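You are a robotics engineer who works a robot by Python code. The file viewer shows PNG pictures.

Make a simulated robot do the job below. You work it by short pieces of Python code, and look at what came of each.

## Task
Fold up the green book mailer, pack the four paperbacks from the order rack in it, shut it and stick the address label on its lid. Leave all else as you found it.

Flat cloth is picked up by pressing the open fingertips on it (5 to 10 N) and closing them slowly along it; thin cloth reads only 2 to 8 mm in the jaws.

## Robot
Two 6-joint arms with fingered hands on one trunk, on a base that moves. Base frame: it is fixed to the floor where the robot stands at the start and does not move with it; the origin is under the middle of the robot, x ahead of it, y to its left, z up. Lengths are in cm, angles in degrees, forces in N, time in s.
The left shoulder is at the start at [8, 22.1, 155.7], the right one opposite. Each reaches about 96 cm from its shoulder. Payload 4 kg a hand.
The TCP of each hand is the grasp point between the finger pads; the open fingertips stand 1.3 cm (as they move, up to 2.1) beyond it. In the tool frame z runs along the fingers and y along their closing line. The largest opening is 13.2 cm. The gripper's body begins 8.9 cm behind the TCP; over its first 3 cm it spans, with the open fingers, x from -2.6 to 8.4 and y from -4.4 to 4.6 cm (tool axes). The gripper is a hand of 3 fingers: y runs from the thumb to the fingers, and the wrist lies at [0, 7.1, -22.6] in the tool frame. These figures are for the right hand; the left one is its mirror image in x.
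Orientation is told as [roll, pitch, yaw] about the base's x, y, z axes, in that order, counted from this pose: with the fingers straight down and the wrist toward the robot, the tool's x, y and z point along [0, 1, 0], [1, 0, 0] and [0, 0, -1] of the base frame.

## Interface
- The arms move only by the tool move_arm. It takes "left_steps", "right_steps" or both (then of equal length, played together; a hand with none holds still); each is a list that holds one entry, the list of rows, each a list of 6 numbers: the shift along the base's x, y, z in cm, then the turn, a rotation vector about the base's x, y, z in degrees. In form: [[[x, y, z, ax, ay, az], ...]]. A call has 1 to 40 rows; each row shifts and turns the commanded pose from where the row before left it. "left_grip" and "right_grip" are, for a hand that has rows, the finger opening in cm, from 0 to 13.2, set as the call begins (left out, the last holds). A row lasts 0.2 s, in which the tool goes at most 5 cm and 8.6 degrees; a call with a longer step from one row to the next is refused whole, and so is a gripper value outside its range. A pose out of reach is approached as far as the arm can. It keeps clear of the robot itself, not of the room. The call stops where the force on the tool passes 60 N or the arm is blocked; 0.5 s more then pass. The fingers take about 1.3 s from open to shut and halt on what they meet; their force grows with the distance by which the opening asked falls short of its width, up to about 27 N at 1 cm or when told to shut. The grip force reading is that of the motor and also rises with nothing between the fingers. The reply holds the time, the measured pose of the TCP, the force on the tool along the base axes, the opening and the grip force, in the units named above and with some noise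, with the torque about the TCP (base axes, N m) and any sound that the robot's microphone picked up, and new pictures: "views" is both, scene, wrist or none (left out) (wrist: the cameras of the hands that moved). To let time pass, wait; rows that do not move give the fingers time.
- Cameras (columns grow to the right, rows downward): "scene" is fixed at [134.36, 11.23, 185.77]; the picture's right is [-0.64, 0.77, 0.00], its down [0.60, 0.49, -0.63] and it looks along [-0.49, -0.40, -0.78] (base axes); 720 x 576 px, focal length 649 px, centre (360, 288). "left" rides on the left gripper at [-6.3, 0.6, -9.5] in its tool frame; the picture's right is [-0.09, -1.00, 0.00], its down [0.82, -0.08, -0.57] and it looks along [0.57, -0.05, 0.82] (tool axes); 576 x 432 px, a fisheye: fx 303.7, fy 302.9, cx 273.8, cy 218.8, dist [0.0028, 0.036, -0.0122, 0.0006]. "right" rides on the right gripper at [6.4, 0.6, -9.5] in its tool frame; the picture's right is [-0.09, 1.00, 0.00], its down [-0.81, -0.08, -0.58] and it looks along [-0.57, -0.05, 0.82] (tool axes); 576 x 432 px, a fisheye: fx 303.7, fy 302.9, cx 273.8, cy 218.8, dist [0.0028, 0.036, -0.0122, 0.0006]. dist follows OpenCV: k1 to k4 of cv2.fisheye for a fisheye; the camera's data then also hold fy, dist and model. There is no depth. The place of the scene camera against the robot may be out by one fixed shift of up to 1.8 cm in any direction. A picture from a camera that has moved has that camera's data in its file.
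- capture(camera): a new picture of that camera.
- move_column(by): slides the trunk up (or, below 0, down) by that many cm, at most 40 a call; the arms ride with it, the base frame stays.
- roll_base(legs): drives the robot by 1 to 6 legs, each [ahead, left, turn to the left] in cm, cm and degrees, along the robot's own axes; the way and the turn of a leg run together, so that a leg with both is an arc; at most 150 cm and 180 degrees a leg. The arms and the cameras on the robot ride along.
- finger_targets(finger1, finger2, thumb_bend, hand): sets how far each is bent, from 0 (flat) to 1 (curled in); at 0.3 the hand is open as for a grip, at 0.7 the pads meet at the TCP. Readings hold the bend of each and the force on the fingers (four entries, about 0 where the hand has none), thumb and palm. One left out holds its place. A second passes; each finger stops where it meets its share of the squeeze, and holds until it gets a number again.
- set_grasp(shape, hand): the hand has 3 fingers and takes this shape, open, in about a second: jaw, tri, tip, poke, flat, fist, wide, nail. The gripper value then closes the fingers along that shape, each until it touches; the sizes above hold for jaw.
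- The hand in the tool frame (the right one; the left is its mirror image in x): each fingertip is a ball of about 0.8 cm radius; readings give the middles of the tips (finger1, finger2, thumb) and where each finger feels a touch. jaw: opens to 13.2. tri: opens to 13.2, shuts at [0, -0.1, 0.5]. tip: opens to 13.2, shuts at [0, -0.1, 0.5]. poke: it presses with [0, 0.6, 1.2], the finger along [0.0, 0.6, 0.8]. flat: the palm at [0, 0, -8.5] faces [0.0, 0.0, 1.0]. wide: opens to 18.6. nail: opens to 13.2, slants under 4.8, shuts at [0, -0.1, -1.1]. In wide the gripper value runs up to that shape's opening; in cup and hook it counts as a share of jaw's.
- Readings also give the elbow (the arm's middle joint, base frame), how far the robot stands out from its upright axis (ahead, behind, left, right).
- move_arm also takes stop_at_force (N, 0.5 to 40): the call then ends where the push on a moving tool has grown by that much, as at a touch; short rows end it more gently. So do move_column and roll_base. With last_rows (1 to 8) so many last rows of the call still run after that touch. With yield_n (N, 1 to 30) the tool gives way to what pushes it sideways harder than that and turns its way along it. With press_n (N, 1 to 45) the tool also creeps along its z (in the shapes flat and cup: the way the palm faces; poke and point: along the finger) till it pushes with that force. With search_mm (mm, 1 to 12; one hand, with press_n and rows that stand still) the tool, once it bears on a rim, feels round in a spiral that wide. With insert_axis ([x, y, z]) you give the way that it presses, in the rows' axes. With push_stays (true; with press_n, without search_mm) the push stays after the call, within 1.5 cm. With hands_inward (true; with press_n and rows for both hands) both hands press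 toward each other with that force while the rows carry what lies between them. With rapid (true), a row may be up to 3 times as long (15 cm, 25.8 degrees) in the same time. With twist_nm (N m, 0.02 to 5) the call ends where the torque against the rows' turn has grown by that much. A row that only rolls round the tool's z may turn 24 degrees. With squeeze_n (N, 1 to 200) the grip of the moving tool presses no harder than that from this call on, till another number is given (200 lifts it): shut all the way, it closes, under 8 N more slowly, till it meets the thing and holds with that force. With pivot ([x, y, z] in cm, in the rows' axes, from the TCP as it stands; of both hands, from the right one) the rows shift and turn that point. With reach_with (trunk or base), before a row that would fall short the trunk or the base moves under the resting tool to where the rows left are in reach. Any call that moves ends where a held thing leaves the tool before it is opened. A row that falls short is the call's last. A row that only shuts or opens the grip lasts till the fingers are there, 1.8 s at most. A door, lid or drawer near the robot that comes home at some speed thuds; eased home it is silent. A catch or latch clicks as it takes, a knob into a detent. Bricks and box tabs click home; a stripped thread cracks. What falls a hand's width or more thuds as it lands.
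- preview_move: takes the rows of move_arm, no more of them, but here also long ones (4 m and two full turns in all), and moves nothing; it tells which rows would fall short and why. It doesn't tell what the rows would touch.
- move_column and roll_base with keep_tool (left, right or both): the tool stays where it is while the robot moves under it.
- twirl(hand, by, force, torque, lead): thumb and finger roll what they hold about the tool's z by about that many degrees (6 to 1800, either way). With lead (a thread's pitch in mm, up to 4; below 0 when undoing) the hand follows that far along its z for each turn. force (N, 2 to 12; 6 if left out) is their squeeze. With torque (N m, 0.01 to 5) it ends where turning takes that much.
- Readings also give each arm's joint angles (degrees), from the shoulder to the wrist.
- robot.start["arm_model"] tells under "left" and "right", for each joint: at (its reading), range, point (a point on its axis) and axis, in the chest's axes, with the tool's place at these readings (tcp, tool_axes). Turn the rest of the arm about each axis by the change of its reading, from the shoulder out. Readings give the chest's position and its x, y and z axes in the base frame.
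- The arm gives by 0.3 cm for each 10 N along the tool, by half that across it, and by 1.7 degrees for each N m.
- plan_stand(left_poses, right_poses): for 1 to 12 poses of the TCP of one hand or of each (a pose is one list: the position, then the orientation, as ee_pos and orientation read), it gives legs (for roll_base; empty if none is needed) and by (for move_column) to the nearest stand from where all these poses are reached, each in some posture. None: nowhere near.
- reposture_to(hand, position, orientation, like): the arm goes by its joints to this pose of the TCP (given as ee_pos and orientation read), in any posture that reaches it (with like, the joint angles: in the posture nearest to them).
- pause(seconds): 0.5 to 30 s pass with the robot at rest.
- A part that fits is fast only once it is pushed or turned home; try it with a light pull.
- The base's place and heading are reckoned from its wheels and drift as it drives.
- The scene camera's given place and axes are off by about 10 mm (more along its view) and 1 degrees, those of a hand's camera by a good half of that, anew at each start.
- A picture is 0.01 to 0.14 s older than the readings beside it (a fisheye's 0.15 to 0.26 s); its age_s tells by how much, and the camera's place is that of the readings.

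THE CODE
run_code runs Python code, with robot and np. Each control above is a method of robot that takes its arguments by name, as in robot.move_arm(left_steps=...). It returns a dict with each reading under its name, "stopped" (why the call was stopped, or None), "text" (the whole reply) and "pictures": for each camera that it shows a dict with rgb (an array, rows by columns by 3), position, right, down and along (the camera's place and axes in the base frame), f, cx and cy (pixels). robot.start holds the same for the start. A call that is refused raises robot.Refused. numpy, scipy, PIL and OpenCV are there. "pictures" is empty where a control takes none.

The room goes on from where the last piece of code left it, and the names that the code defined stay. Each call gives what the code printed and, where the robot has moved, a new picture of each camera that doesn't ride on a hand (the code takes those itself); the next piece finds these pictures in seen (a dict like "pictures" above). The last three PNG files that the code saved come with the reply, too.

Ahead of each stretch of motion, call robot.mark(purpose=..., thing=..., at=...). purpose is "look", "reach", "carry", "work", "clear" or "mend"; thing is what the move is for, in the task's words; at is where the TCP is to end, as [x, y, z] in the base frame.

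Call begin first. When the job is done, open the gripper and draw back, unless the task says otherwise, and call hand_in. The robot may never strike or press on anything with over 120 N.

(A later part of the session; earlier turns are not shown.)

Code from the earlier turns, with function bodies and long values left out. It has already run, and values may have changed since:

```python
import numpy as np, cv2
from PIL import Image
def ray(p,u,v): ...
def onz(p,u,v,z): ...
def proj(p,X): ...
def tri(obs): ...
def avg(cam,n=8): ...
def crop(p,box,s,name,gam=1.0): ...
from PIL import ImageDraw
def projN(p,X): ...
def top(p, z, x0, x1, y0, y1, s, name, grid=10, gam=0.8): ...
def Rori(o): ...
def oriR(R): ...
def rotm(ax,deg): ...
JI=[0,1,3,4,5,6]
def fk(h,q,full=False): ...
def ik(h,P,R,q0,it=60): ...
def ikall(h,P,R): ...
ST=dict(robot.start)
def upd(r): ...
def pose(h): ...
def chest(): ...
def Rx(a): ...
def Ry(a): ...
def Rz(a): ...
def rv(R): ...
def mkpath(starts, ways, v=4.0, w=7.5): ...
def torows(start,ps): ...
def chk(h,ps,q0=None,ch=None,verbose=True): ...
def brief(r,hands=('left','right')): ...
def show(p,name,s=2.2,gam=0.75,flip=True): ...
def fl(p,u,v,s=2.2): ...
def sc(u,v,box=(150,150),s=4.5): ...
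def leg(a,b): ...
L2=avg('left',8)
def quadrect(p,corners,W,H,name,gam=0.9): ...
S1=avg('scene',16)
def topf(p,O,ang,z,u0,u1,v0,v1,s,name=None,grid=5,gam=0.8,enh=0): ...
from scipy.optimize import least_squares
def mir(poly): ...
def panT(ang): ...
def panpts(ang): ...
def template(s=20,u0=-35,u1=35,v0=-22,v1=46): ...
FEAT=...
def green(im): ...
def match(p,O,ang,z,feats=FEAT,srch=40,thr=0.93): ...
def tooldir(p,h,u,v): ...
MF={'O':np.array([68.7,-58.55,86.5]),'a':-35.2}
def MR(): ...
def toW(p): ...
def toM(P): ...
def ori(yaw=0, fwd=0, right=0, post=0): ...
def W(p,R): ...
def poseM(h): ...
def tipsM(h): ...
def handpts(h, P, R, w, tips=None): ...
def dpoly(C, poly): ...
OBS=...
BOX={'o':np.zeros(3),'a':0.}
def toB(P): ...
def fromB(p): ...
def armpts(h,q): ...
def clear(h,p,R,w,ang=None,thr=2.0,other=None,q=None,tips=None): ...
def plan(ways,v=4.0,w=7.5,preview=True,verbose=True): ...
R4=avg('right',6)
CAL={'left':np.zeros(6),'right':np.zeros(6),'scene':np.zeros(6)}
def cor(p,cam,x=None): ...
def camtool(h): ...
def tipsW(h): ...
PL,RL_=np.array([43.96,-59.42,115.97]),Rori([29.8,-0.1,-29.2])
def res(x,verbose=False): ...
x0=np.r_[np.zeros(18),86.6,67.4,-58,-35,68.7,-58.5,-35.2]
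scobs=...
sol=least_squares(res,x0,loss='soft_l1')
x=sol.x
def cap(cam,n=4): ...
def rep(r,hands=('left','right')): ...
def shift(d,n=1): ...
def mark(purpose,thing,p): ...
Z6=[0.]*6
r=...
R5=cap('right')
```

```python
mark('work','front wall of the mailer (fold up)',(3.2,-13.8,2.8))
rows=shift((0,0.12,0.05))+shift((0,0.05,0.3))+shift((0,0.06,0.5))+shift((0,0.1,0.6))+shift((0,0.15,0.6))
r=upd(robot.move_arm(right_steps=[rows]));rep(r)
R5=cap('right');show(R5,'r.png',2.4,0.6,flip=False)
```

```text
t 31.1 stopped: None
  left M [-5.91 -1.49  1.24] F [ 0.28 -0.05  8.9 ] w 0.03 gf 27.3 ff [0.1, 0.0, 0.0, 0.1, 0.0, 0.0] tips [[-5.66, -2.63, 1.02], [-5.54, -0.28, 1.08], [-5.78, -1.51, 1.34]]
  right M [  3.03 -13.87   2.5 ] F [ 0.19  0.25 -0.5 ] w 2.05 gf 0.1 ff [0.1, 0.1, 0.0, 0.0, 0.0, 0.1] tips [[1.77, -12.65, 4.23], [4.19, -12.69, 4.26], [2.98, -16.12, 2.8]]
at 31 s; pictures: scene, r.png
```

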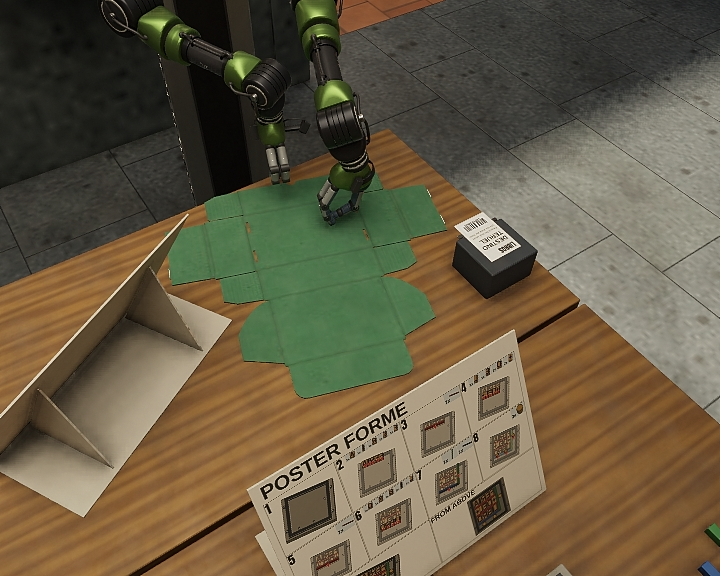

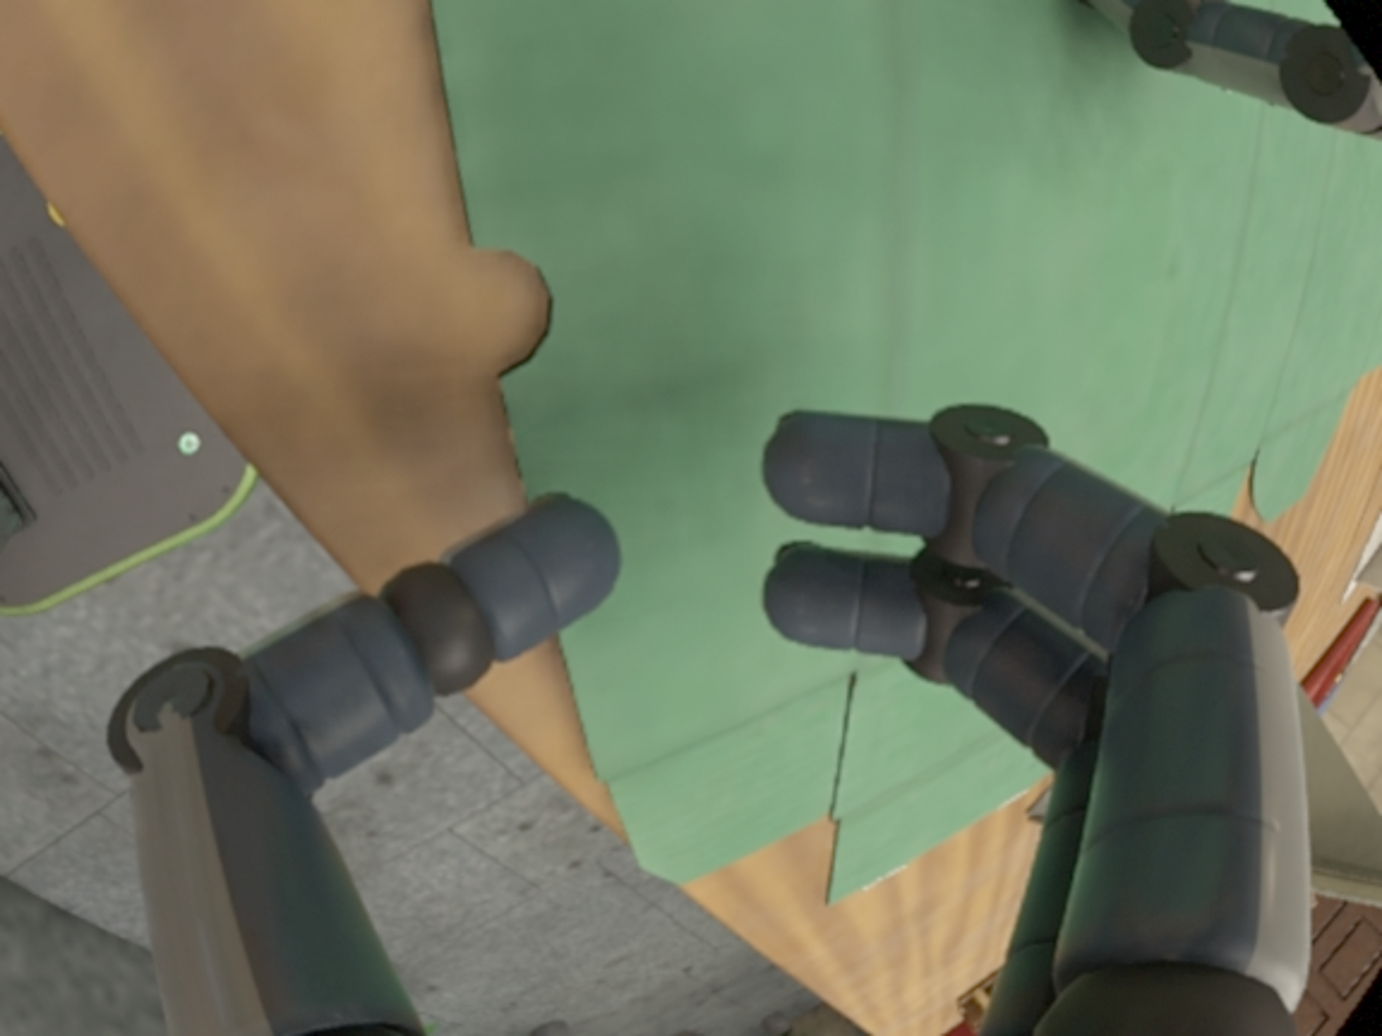

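```python
S5=cap('scene',8)
topf(S5,MF['O'],MF['a'],MF['O'][2],-50,45,-40,45,14,'t1.png',grid=5)
def onM(p,u,v,w=0): return toM(onz(p,u,v,MF['O'][2]+w))
print('corner',onM(S5,388,128.5))
R4c=cor(R4,'right')
print('front edge',[onM(R4c,a/2.4-.5,b/2.4-.5,-0.1) for a,b in [(280,2),(405,235),(625,580),(925,1033)]])
L2c=cor(L2,'left')
print('left edge',[onM(L2c,*fl(L2,*a),-0.1) for a in [(400,945),(452,640),(485,507)]])
```

```text
corner [-27.42 -29.34   0.  ]
front edge [array([ -4.24, -22.43,  -0.1 ]), array([  0.17, -21.13,  -0.1 ]), array([  9.13, -18.02,  -0.1 ]), array([120.66,  19.18,  -0.1 ])]
left edge [array([-32.61, -13.59,  -0.1 ]), array([-40.85,  11.49,  -0.1 ]), array([-47.6 ,  33.15,  -0.1 ])]
at 31 s; pictures: t1.png
```

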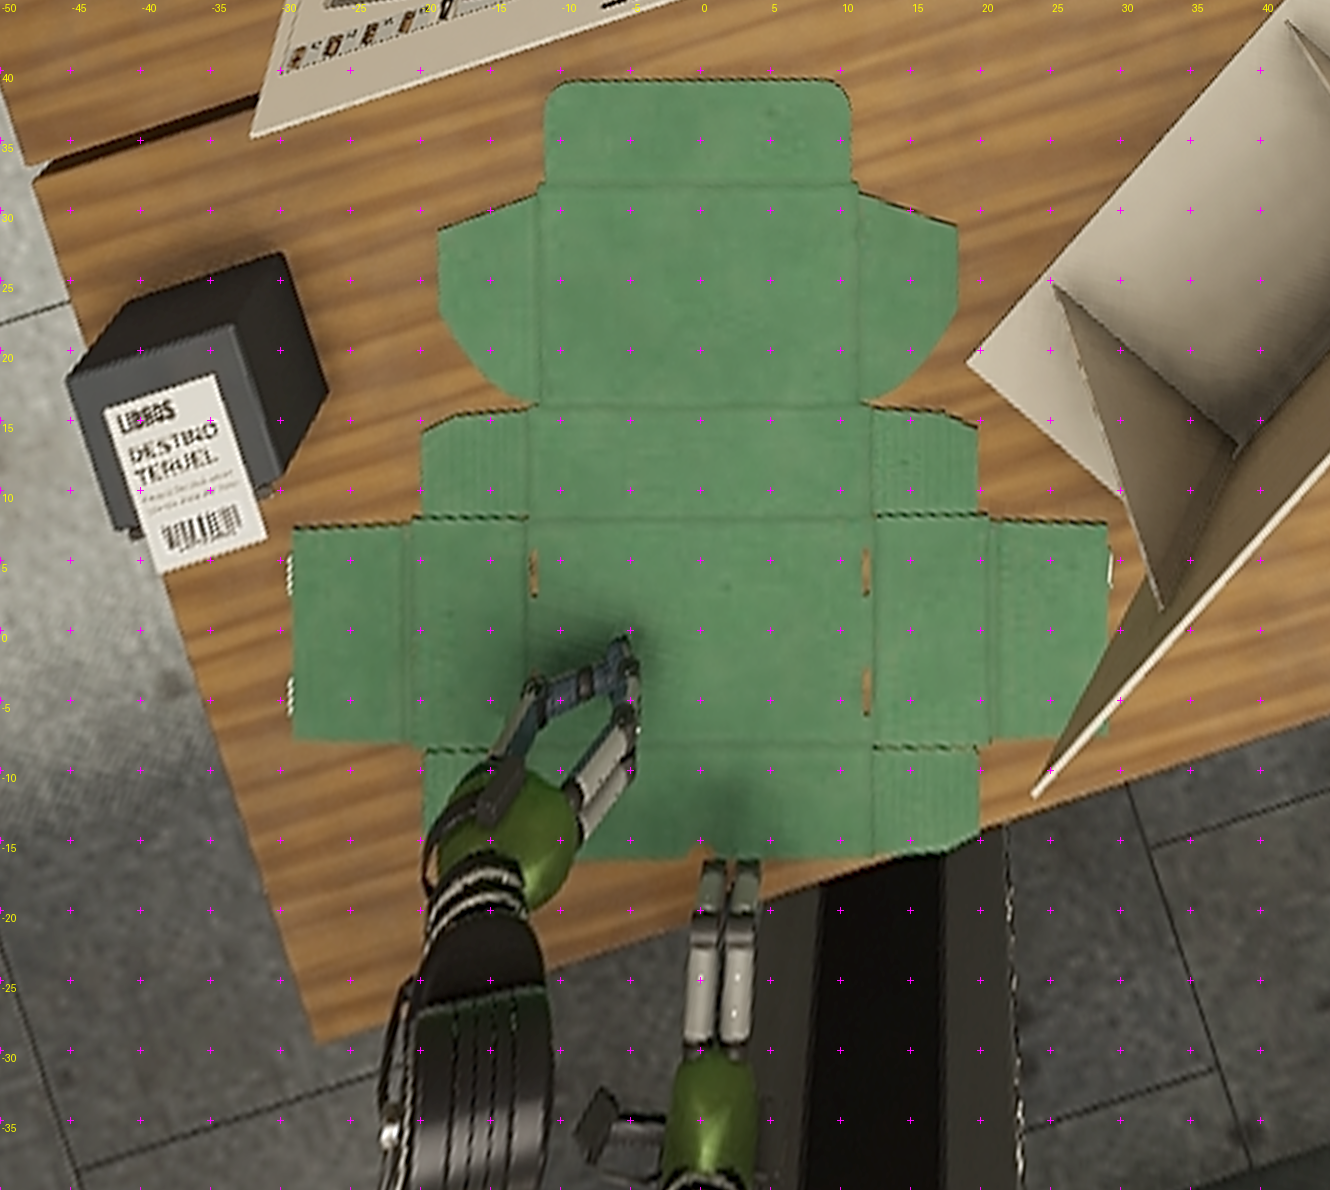

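```python
def handpts(h,P,R,w,tips=None,shape='jaw'):
    sx=1 if h=='right' else -1;S=[]
    def cap_(a,b,r0,r1=None,n=5):
        r1=r1 or r0
        for t in np.linspace(0,1,n): S.append((np.array(a)*(1-t)+np.array(b)*t,r0*(1-t)+r1*t))
    z0=0.5 if (shape=='jaw' or w>5) else -1.1
    tp=tips or [(1.2*sx,w/2+0.8,z0),(-1.2*sx,w/2+0.8,z0),(0,-w/2-0.85,z0-0.1)]
    for i,(x,y,z) in enumerate(tp):
        sg=1 if i<2 else -1;ya=y*sg
        B=np.array([2.9,-9.]);L1,L2,L3=4.75,3.3,2.2
        # curl c: angle between middle and distal link, found so that the chain reaches the tip
        d=np.linalg.norm(np.array([ya,z])-B);best=None
        for c in np.radians(np.arange(0,100,2.)):
            k=0.65 if i<2 else 0.0
            a=[0,-c,-c-k*c];e=np.array([sum(L*np.sin(t) for L,t in zip((L1,L2,L3),a)),sum(L*np.cos(t) for L,t in zip((L1,L2,L3),a))])
            if best is None or abs(np.linalg.norm(e)-d)<best[0]: best=(abs(np.linalg.norm(e)-d),a,e)
        _,a,e=best;ph=np.arctan2(ya-B[0],z-B[1])-np.arctan2(*e)
        k1=B+L1*np.array([np.sin(ph),np.cos(ph)]);k2=k1+L2*np.array([np.sin(ph+a[1]),np.cos(ph+a[1])])
        f=lambda q:(x,sg*q[0],q[1])
        cap_(f(B),f(k1),1.1);cap_(f(k1),f(k2),1.0,0.9,4);cap_(f(k2),f((ya,z)),0.85,0.8,3)
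    cap_((0,-1.7,-11.5),(0,1.7,-11.5),2.9,n=3)
    cap_((6.6*sx,0.6,-10.5),(7.2*sx,0.6,-11.5),1.5,n=2);cap_((3*sx,0.6,-12),(7*sx,0.6,-12),0.9,n=3)
    cap_((0,2.0,-16.5),(0,7.1,-22.6),3.6,5.0,4)
    return np.array([P+R@s[0] for s in S]),np.array([s[1] for s in S])
C,r_=handpts('right',np.zeros(3),np.eye(3),2,shape='nail');print(C[[4,8,11,28,32,35]])
C,r_=handpts('right',np.zeros(3),np.eye(3),13.2);print(C[[4,8,11,28,32,35]])
def clear(h,p,R,w,ang=None,thr=2.0,other=None,q=None,tips=None,shape='jaw',pans=None):
    C,r=handpts(h,np.array(p,float),R,w,tips,shape);out={}
    if q is not None:
        a,b=armpts(h,q);C=np.r_[C,a];r=np.r_[r,b]
    # table: half space with two edges
    df=-(C[:,1]+20.9-0.325*C[:,0])*0.951;dl=-(C[:,0]+27.4+0.322*(C[:,1]+29.5))*0.952;dz=C[:,2]+0.1
    D=np.c_[df,dl,dz];out['table']=(np.where(D.max(1)>0,np.linalg.norm(np.maximum(D,0),axis=1),D.max(1))-r).min()
    for n,pl in OBS.items(): out[n]=(dpoly(C,pl)-r).min()
    if pans is None and ang is not None: pans={n:np.array([fromB(x) for x in pl]) for n,pl in panpts(ang).items()}
    if pans is not None:
        for n,pl in pans.items(): out[n]=(dpoly(C,pl)-r).min()-0.1
    if other is not None:
        out['other']=(np.linalg.norm(C[:,None]-other[0][None],axis=2)-r[:,None]-other[1][None]).min()
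    return {k:round(float(v),1) for k,v in out.items() if v<thr or k=='other'}
def qfor(h,p,R,q0=None):
    c,A=chest();P,RW=W(p,R);q,e=ik(h,A.T@(P-c),A.T@RW,q0 if q0 is not None else ST[h+'_joint angles']);return q,e
def body(h,p,R,w,q=None,**k):
    C,r=handpts(h,np.array(p,float),R,w,**k)
    if q is None:q=qfor(h,p,R)[0]
    a,b=armpts(h,q);return np.r_[C,a],np.r_[r,b]
def attip(tip,R,tt): return (np.array(tip,float)-R@np.array(tt,float),R)
OBS['disp']=np.array([[-26.5,17,7.5],[-30,27,7.5],[-41,23.3,7.5],[-37.5,13.4,7.5]])
BOX['o']=np.array([-6.5,-9.5,0.])
Lp,LR=fromB((-4,12.5,1.4)),ori(-90,0,0);qL,e=qfor('left',Lp,LR);print(qL,e)
TT=(0,-3.15,-1.1)
for phi in (0,15,30,45,60,65):
    Rb=Rx(-phi);hp=np.array([0,8,0.])
    pans={n:np.array([fromB(hp+Rb@(x-hp)) for x in pl]) for n,pl in panpts({'B':phi}).items()}
    tip=fromB(hp+Rb@(np.array([9.5,-13.7,-0.95])-hp));R=ori(0,42+phi*0.3,0,post=12)
    p,R=attip(tip,R,TT);q,e=qfor('right',p,R)
    print(phi,q[JI],round(e,1),clear('right',p,R,4.6,pans=pans,other=body('left',Lp,LR,12),q=q,shape='nail'),'| L',clear('left',Lp,LR,12,pans=pans,q=qL,thr=4))
```

```text
[[ 1.2   5.31 -4.91]
 [ 1.2   3.79 -1.98]
 [ 1.2   1.8  -1.1 ]
 [ 0.   -5.68 -5.15]
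 [ 0.   -3.38 -2.78]
 [ 0.   -1.85 -1.2 ]]
[[ 1.2   4.93 -4.71]
 [ 1.2   6.35 -1.72]
 [ 1.2   7.4   0.5 ]
 [ 0.   -4.97 -4.72]
 [ 0.   -6.41 -1.75]
 [ 0.   -7.45  0.4 ]]
[-14.78  40.14   0.    21.87 -41.31 -74.3  -65.03] 0.019668257903805074
0 [-51.63  -6.27  85.66  -1.36 -77.97  45.75] 0.0 {'F': -0.6, 'eFR': 1.2, 'other': 13.2} | L {'table': 0.2, 'base': 2.5, 'B': -0.0, 'eBL': 0.7, 'SL': 3.8, 'lid': 1.6, 'wL': 3.1}
15 [-53.15  -9.45  97.33  -4.69 -83.44  47.35] 0.0 {'F': 0.0, 'eFR': 1.4, 'other': 10.7} | L {'table': 0.2, 'base': 2.5, 'B': -0.0, 'eBL': 0.7, 'SL': 3.8, 'lid': 1.6, 'wL': 3.1}
30 [-52.39 -10.28 105.77  -7.83 -87.84  46.01] 0.0 {'F': 0.0, 'eFR': 1.8, 'other': 8.1} | L {'table': 0.2, 'base': 2.5, 'B': -0.0, 'eBL': 0.7, 'SL': 3.9, 'lid': 1.6, 'wL': 3.1}
45 [-49.57  -9.13 111.   -10.48 -90.47  42.28] 0.0 {'F': 0.1, 'eFR': 1.9, 'other': 5.9} | L {'table': 0.2, 'base': 2.5, 'B': -0.0, 'eBL': 0.7, 'SL': 3.9, 'lid': 1.6, 'wL': 3.1}
60 [-45.3   -6.39 112.81 -12.38 -90.64  37.3 ] 0.0 {'F': 0.1, 'eFR': 1.9, 'other': 2.6} | L {'table': 0.2, 'base': 2.5, 'F': 3.8, 'B': -0.0, 'eBL': 0.7, 'SL': 3.9, 'lid': 1.6, 'wL': 3.1}
65 [-43.69  -5.24 112.65 -12.81 -90.07  35.57] 0.0 {'F': 0.1, 'eFR': 1.9, 'other': 1.7} | L {'table': 0.2, 'base': 1.4, 'F': 2.8, 'B': -0.0, 'eBL': 0.7, 'SL': 3.9, 'lid': 1.6, 'wL': 3.1}
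at 31 s; pictures: none, as the robot has not moved
```

```python
def go(ways,v=4.0,w=7.5,grips=None,verbose=False,**k):
    kw,pp,qq=plan(ways,v,w,preview=False,verbose=verbose)
    for h in ways:
        e=chk(h,pp[h],verbose=False)[1].max()
        if e>0.3: raise Exception(f'{h} out of reach in model {e:.2f} '+str(qq[h][:,JI]))
    t=robot.preview_move(**kw)['text']
    if 'every row is in reach' not in t: raise Exception(t)
    for h,g in (grips or {}).items(): kw[h+'_grip']=g
    r=upd(robot.move_arm(**kw,**k));rep(r);return r
R=ori(0,42,0,post=12);p,R=attip(fromB((9.5,-13.7,-1.5)),R,TT);print(p)
mark('reach','front wall of the mailer (from below, at the table edge)',p)
r=go({'left':[((-5,-1,4.2),ori(-90,0,0)),((-3,0,3.0),ori(-90,0,0))],'right':[(p+[0,0,3.2],ori(0,34,0,post=8)),(p,R)]},v=3,grips={'left':12,'right':4.6})
mark('reach','floor of the mailer',(-3,0,1.4))
r=upd(robot.move_arm(left_steps=[shift((0,0,-1.0),1)+shift((0,0,-1.2),6)],stop_at_force=3));rep(r)
print(ST['right_fingertips'])
```

```text
[  2.36 -20.19  -0.21]
t 32.6 stopped: None
  left M [-2.88 -0.1   2.48] F [ 1.25  0.14 -0.5 ] w 11.89 gf 0.1 ff [0.0, 0.0, 0.1, 0.0, 0.0, 0.0] tips [[4.01, -1.28, 2.07], [3.92, 1.08, 2.02], [-9.84, -0.15, 2.19]]
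  right M [  2.43 -20.24   0.  ] F [0.04 0.64 0.8 ] w 4.59 gf 0.1 ff [0.0, 0.1, 0.0, 0.1, 0.0, 0.1] tips [[0.92, -18.95, 2.9], [3.29, -18.44, 2.89], [3.03, -23.34, -1.26]]
t 34.1 stopped: stopped in row 4 (left hand): the force on the tool changed by as much as was asked; the commanded pose now lies on the row's line, as far along as the tool got
  left M [-2.97  0.04  1.48] F [0.02 0.14 0.9 ] w 11.84 gf 0.0 ff [0.7, 0.4, 0.1, 0.1, 0.0, 0.0] tips [[3.91, -1.13, 1.09], [3.82, 1.23, 1.04], [-9.93, -0.02, 1.17]]
  right M [  2.4  -20.12  -0.21] F [ 0.06 -0.08 -0.5 ] w 4.59 gf 0.1 ff [0.1, 0.0, 0.0, 0.0, 0.0, 0.0] tips [[0.89, -18.82, 2.69], [3.26, -18.32, 2.68], [2.99, -23.22, -1.47]]
  > left_touch: [[-1.04, 7.0, 1.27], [1.2, 6.8, 1.28], -]
  > stopped in row 4 (left hand): the force on the tool changed by as much as was asked; the commanded pose now lies on the row's line, as far along as the tool got
[[1.21, 3.1, -1.11], [-1.21, 3.1, -1.1], [0.06, -3.2, -1.16]]
at 34 s; pictures: scene
```

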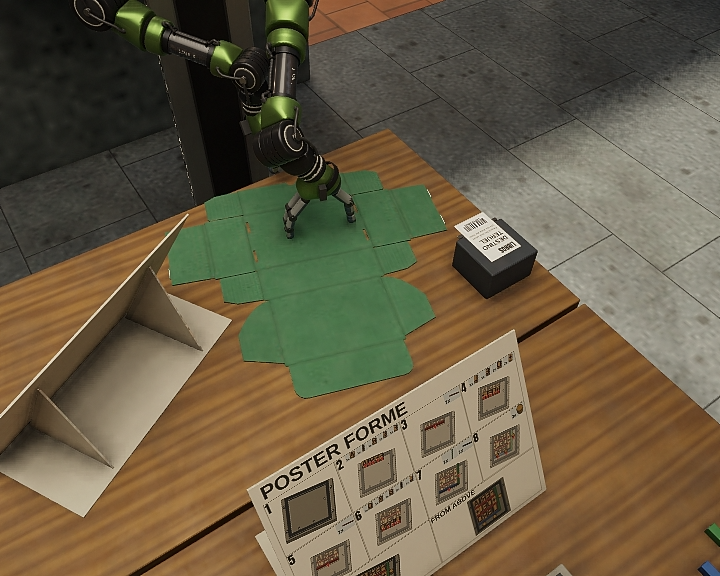

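```python
r=upd(robot.move_arm(right_steps=[shift((0,0,-0.6),1)]))
mark('work','green book mailer (slide it over the table edge)',(-9.5,-9.5,1.4))
d=np.array([-6.5,-9.5,0]);fr=np.array([0,0,0.3,0.7]+[1]*8+[0.7,0.3]);fr=fr/fr.sum()
rows=[shift(d*f)[0] for f in fr]
r=upd(robot.move_arm(left_steps=[rows],press_n=5));rep(r)
def overlay(p,pans,box,s,name,gam=0.75,extra=None):
    im=Image.fromarray((255*(p['rgb']/255.)**gam).astype(np.uint8)).crop(box);im=im.resize((int(im.width*s),int(im.height*s)),Image.BICUBIC);d=ImageDraw.Draw(im)
    f=lambda x:tuple((proj(p,toW(x))+0.5-np.array(box[:2]))*s)
    for n,pl in (pans or {}).items():
        for a,b in zip(pl,np.roll(pl,-1,0)):
            d.line([f(a+(b-a)*t) for t in np.linspace(0,1,6)],fill=(255,60,255),width=1)
    for x in (extra if extra is not None else []):
        a,b=f(x);d.ellipse([a-4,b-4,a+4,b+4],outline=(255,255,0))
    im.save(name)
def PANS(ang): return {n:np.array([fromB(x) for x in pl]) for n,pl in panpts(ang).items()}
BOX['o']=np.array([-6.5,-9.5,0.15])
S6=cap('scene',6);overlay(S6,PANS({}),(160,80,480,370),4.4,'c1.png')
R6=cap('right');overlay(R6,PANS({}),(0,0,576,432),2.3,'r.png')
```

```text
t 38.0 stopped: None
  left M [-9.31 -9.42  1.4 ] F [1.18 1.8  3.1 ] w 12.01 gf 1.0 ff [0.4, 0.5, 0.0, 0.0, 1.0, 0.1] tips [[-2.43, -10.58, 1.03], [-2.52, -8.23, 0.99], [-16.11, -9.46, 0.97]]
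  right M [  2.26 -20.17  -0.73] F [-0.02 -0.5  -0.5 ] w 4.59 gf 0.0 ff [0.0, 0.0, 0.0, 0.1, 0.0, 0.1] tips [[0.76, -18.88, 2.17], [3.13, -18.38, 2.16], [2.86, -23.27, -1.99]]
  > left_touch: [[-1.12, 6.89, 1.38], [1.09, 6.94, 1.35], [0.03, -6.87, 1.31]]
at 38 s; pictures: scene, c1.png, r.png
```

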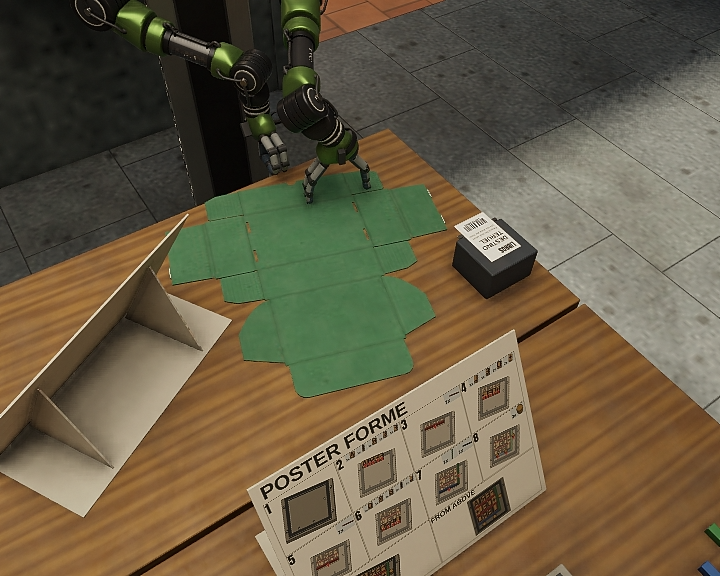

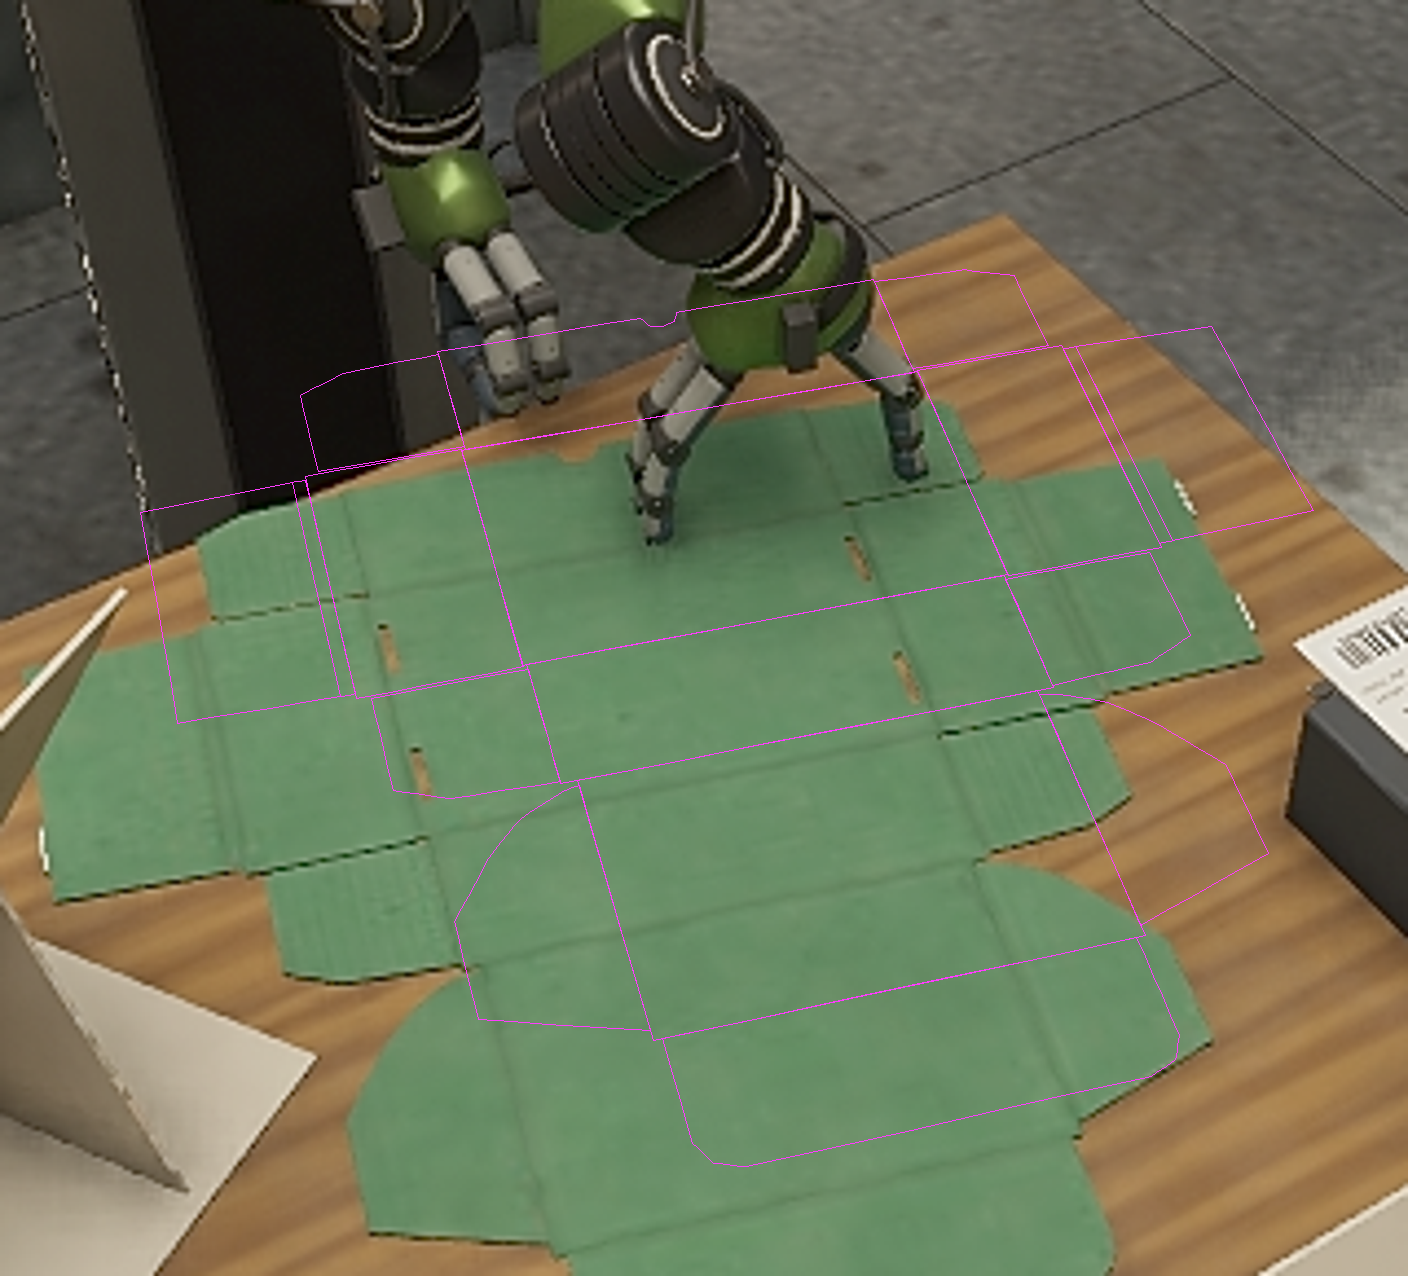

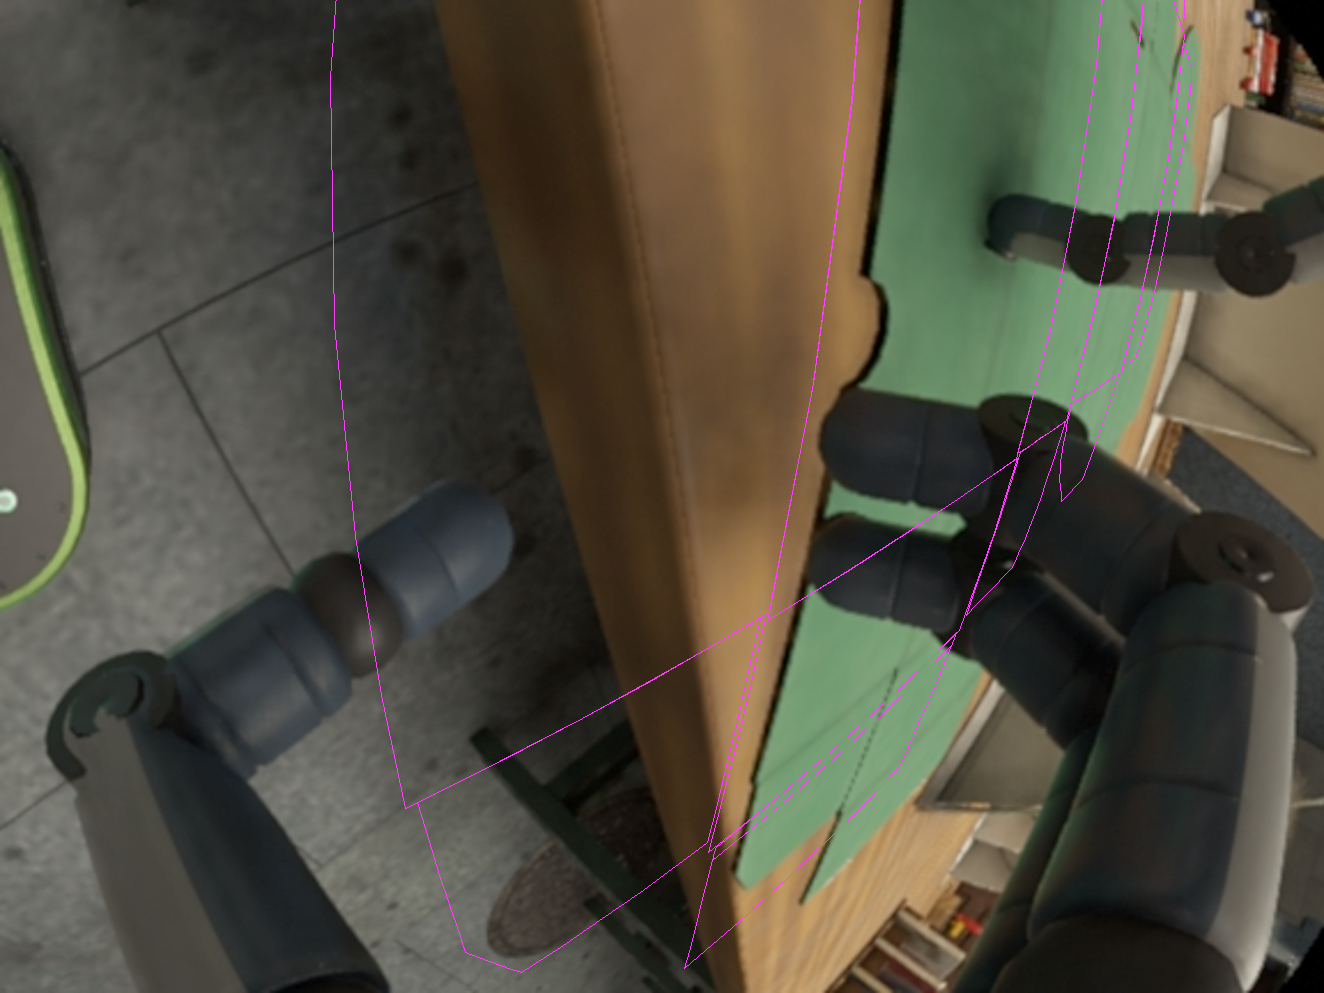

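```python
def locate(p,o=(0,0),a=0,thr=0.93,feats=FEAT,srch=40):
    m=match(p,toW((o[0],o[1],0)),MF['a']+a,MF['O'][2]+0.15,feats=feats,thr=thr,srch=srch)
    A=np.array([x[0] for x in m]);B=A+np.array([x[3] for x in m])
    f=lambda x:((A@Rz(x[2])[:2,:2].T+x[:2])-B).ravel()
    s=least_squares(f,[0,0,0],loss='soft_l1',f_scale=0.1)
    return np.array(o)+Rz(a)[:2,:2]@s.x[:2],a+s.x[2],len(m),np.abs(s.fun).mean()
print(locate(cor(S1,'scene')),locate(S5),locate(S6))
mark('mend','green book mailer (slide it, pressing harder)',(-10.4,-11,1.4))
r=upd(robot.move_arm(left_steps=[[Z6]*4+shift((-1.1,-1.6,0),4)],press_n=16));rep(r)
print(locate(cap('scene',4)))
```

```text
(array([ 0.02, -0.05]), np.float64(0.07202952140826888), 24, np.float64(0.09152520054428194)) (array([0.  , 0.06]), np.float64(0.2903440139449788), 22, np.float64(0.09271971886387269)) (array([-0.06, -0.04]), np.float64(0.34285036922708306), 23, np.float64(0.09484820084520532))
t 40.2 stopped: None
  left M [-10.24 -10.61   1.34] F [ 4.03  3.66 13.5 ] w 12.01 gf 0.3 ff [3.3, 3.6, 0.0, 0.0, 6.6, 0.0] tips [[-3.12, -11.71, 0.95], [-3.26, -9.35, 1.0], [-17.09, -10.69, 0.97]]
  right M [  2.43 -20.15  -0.64] F [ 0.03 -0.22 -0.5 ] w 4.59 gf 0.0 ff [0.1, 0.0, 0.0, 0.0, 0.0, 0.1] tips [[0.93, -18.86, 2.26], [3.29, -18.36, 2.25], [3.03, -23.25, -1.9]]
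  > left_touch: [[-1.34, 7.56, 1.09], [0.94, 7.47, 1.1], [-0.1, -7.04, 1.25]]
(array([-0.56, -0.66]), np.float64(0.6121578336185549), 22, np.float64(0.08404046186149829))
at 40 s; pictures: scene
```

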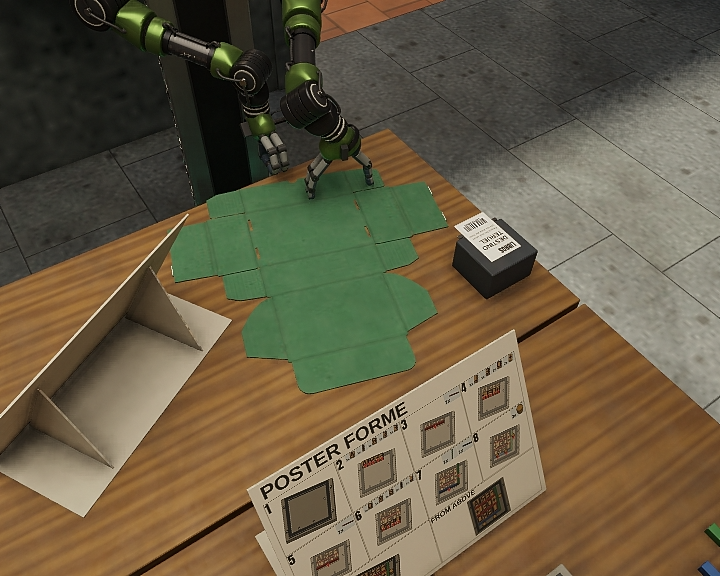

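```python
mark('work','green book mailer (slide it over the table edge)',(-16.2,-19.5,1.4))
d=np.array([-5.9,-8.9,0]);fr=np.array([0.3,0.7]+[1]*8+[0.7,0.3]);fr=fr/fr.sum()
rows=[shift(d*f)[0] for f in fr]
r=upd(robot.move_arm(left_steps=[rows],press_n=14));rep(r)
S6=cap('scene',6)
try:
    o,a,n,e=locate(S6,(-6.5,-9.5));print(o,a,n,e);BOX['o'][:2]=o;BOX['a']=a
except Exception as ex: print(ex)
overlay(S6,PANS({}),(160,80,480,370),4.4,'c1.png')
R6=cap('right');overlay(R6,PANS({}),(0,0,576,432),2.3,'r.png')
```

```text
t 43.0 stopped: None
  left M [-16.35 -19.61   1.13] F [ 2.37  3.6  14.7 ] w 11.91 gf 0.3 ff [3.7, 3.9, 0.0, 0.0, 7.4, 0.1] tips [[-9.24, -20.71, 0.75], [-9.25, -18.35, 0.77], [-23.2, -19.68, 0.74]]
  right M [  2.41 -20.15  -0.64] F [-0.22  1.19 -0.3 ] w 4.59 gf 0.2 ff [0.0, 0.0, 0.1, 0.1, 0.0, 0.1] tips [[0.91, -18.87, 2.26], [3.27, -18.36, 2.25], [3.0, -23.26, -1.9]]
  > left_touch: [[-1.36, 7.62, 1.11], [0.91, 7.57, 1.08], [-0.2, -7.28, 1.12]]
[-5.43 -6.71] 3.3979370773823074 6 0.11312259260954531
at 43 s; pictures: scene, c1.png, r.png
```

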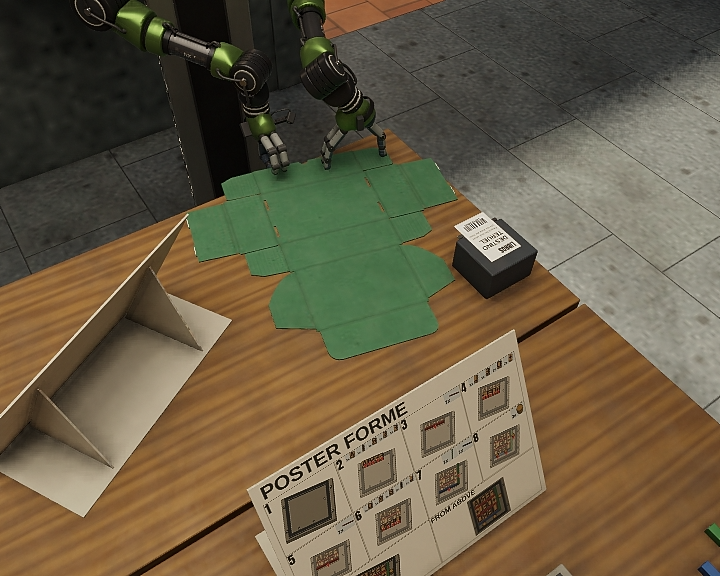

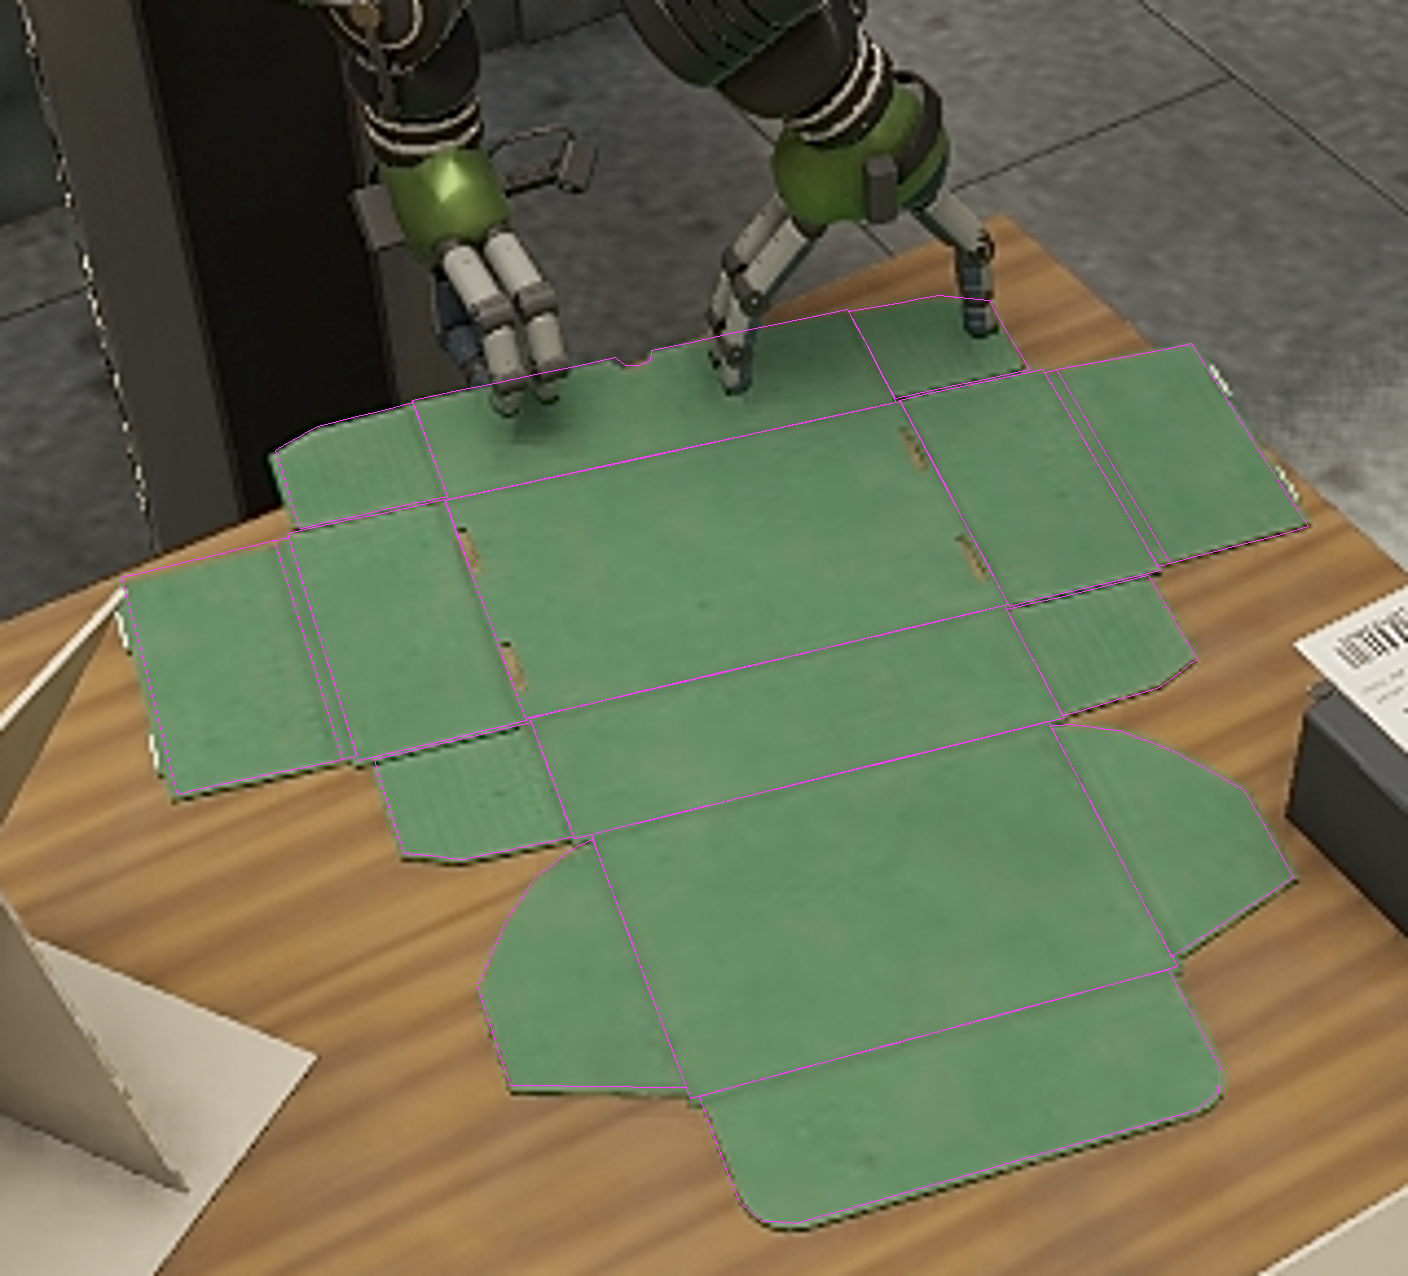

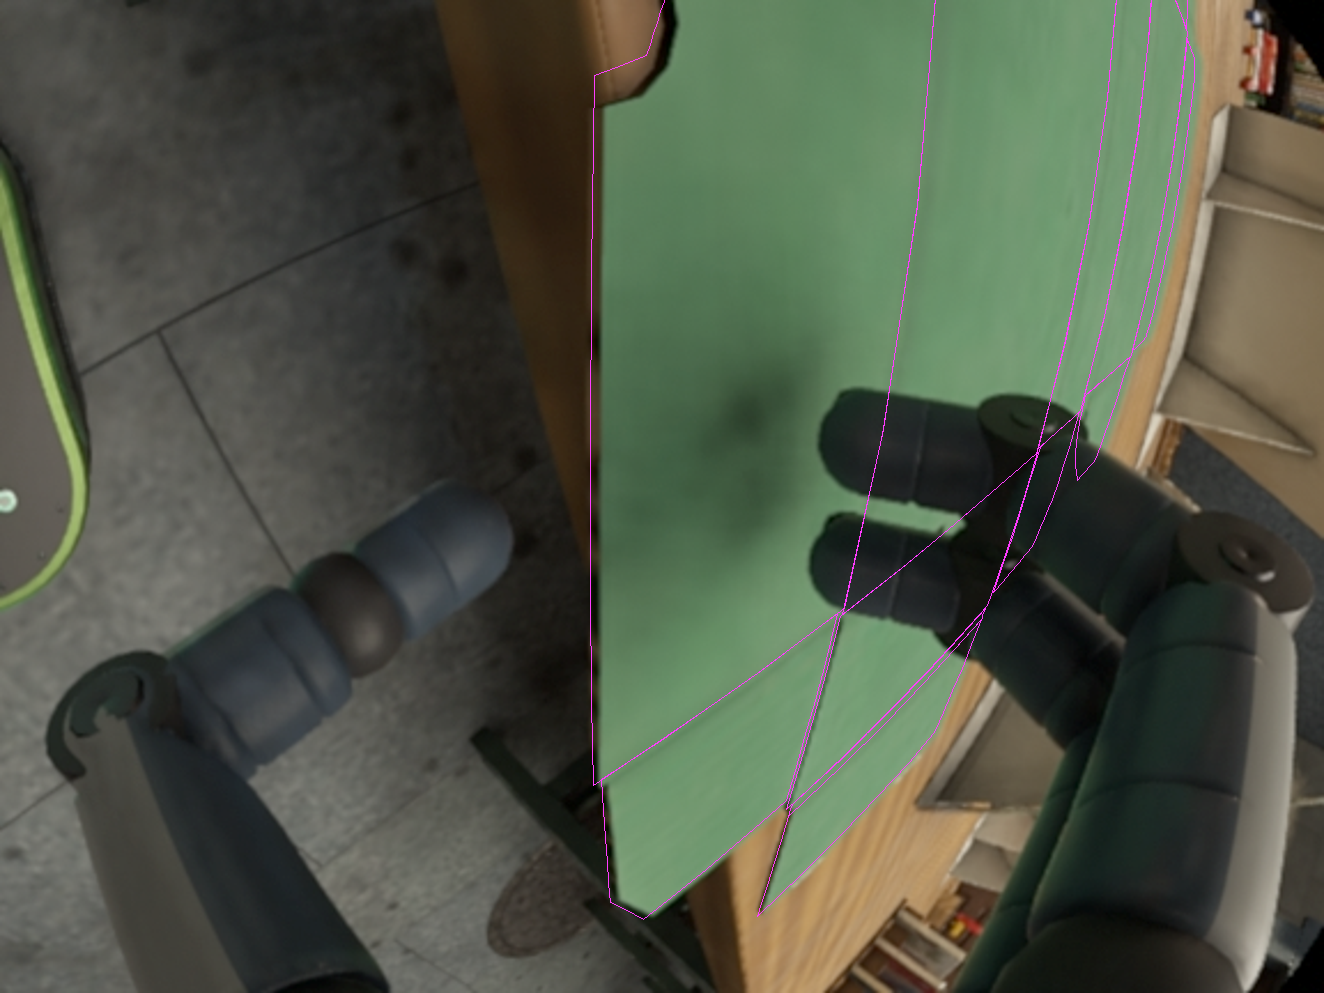

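```python
print(locate(S6,BOX['o'][:2],BOX['a']))
o,a,n,e=locate(S6,BOX['o'][:2],BOX['a']);BOX['o'][:2]=o;BOX['a']=a
Lp=fromB((-3.5,11.3,2.1));LR=ori(-90,5,0,post=a)
print(qfor('left',Lp,LR),qfor('left',Lp-[0,0,1],LR))
mark('reach','back wall of the mailer (hold it down)',Lp-[0,0,0.9])
P,R=poseM('left')
r=go({'left':[(P+[0.3,1,2.0],R),(Lp+[0,-2,1],LR),(Lp,LR)]},v=4.5)
r=upd(robot.move_arm(left_steps=[shift((0,0,-1.4),7)],stop_at_force=3));rep(r)
mark('work','green book mailer (slide it over the table edge)',Lp+[0,-4,-0.9])
n=6;d=MR()@np.array([0.2,-3.9,0])/n
r=upd(robot.move_arm(left_steps=[[Z6]*3+[[d[0],d[1],0,0,0,-5.0/n]]*n],press_n=14,insert_axis=[0,0,-1]));rep(r)
S6=cap('scene',6)
o,a,n,e=locate(S6,(-6.3,-9.3),0,srch=44);print(o,a,n,e);BOX['o'][:2]=o;BOX['a']=a
overlay(S6,PANS({}),(160,80,480,370),4.4,'c1.png')
R6=cap('right');overlay(R6,PANS({}),(0,0,576,432),2.3,'r.png')
```

```text
(array([-5.3 , -6.51]), np.float64(3.790799197526681), 23, np.float64(0.10270233313598733))
(array([-15.93,  39.67,   0.  ,  24.06, -41.45, -75.11, -59.12]), np.float64(0.019677346183201747)) (array([-15.89,  44.69,   0.  ,  12.11, -42.96, -69.63, -54.13]), np.float64(0.1938384184780319))
t 45.8 stopped: None
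  left M [-9.47  3.97  1.73] F [ 0.22  0.03 -0.1 ] w 11.93 gf 0.2 ff [0.0, 0.0, 0.0, 0.1, 0.1, 0.0] tips [[-2.65, 3.28, 1.12], [-2.73, 5.69, 1.25], [-16.35, 3.5, 1.32]]
  right M [  2.34 -20.16  -0.71] F [ 1.37 -0.39 -0.1 ] w 4.59 gf 0.0 ff [0.0, 0.0, 0.1, 0.0, 0.0, 0.0] tips [[0.83, -18.87, 2.19], [3.2, -18.36, 2.18], [2.93, -23.26, -1.97]]
t 47.0 stopped: stopped in row 4 (left hand): the force on the tool changed by as much as was asked; the commanded pose now lies on the row's line, as far along as the tool got
  left M [-9.53  4.14  1.5 ] F [-0.2  -1.11  1.9 ] w 11.97 gf 0.1 ff [1.7, 0.1, 0.0, 0.0, 0.0, 0.0] tips [[-2.71, 3.46, 0.92], [-2.79, 5.87, 1.06], [-16.41, 3.68, 1.05]]
  right M [  2.35 -20.07  -0.73] F [-0.04  0.58 -0.9 ] w 4.59 gf 0.1 ff [0.0, 0.0, 0.1, 0.0, 0.0, 0.0] tips [[0.85, -18.78, 2.17], [3.21, -18.27, 2.16], [2.95, -23.18, -1.99]]
  > left_touch: [[-1.62, 7.32, 1.2], -, -]
  > stopped in row 4 (left hand): the force on the tool changed by as much as was asked; the commanded pose now lies on the row's line, as far along as the tool got
t 49.3 stopped: None
  left M [-9.14  0.57  1.3 ] F [-1.02  4.78 12.5 ] w 12.07 gf 0.0 ff [10.1, 0.1, 0.1, 0.0, 2.3, 0.1] tips [[-2.19, -0.71, 0.84], [-2.28, 1.74, 0.92], [-16.09, 0.73, 0.8]]
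  right M [  2.38 -20.31  -0.8 ] F [ 0.66  0.1  -0.4 ] w 4.59 gf 0.0 ff [0.1, 0.0, 0.1, 0.1, 0.1, 0.1] tips [[0.88, -19.02, 2.1], [3.24, -18.51, 2.09], [2.98, -23.41, -2.06]]
  > left_touch: [[-1.58, 7.67, 1.13], -, [-0.34, -7.45, 1.11]]
[-5.49 -6.8 ] 3.6591254843493815 10 0.12605809889725528
at 49 s; pictures: scene, c1.png, r.png
```

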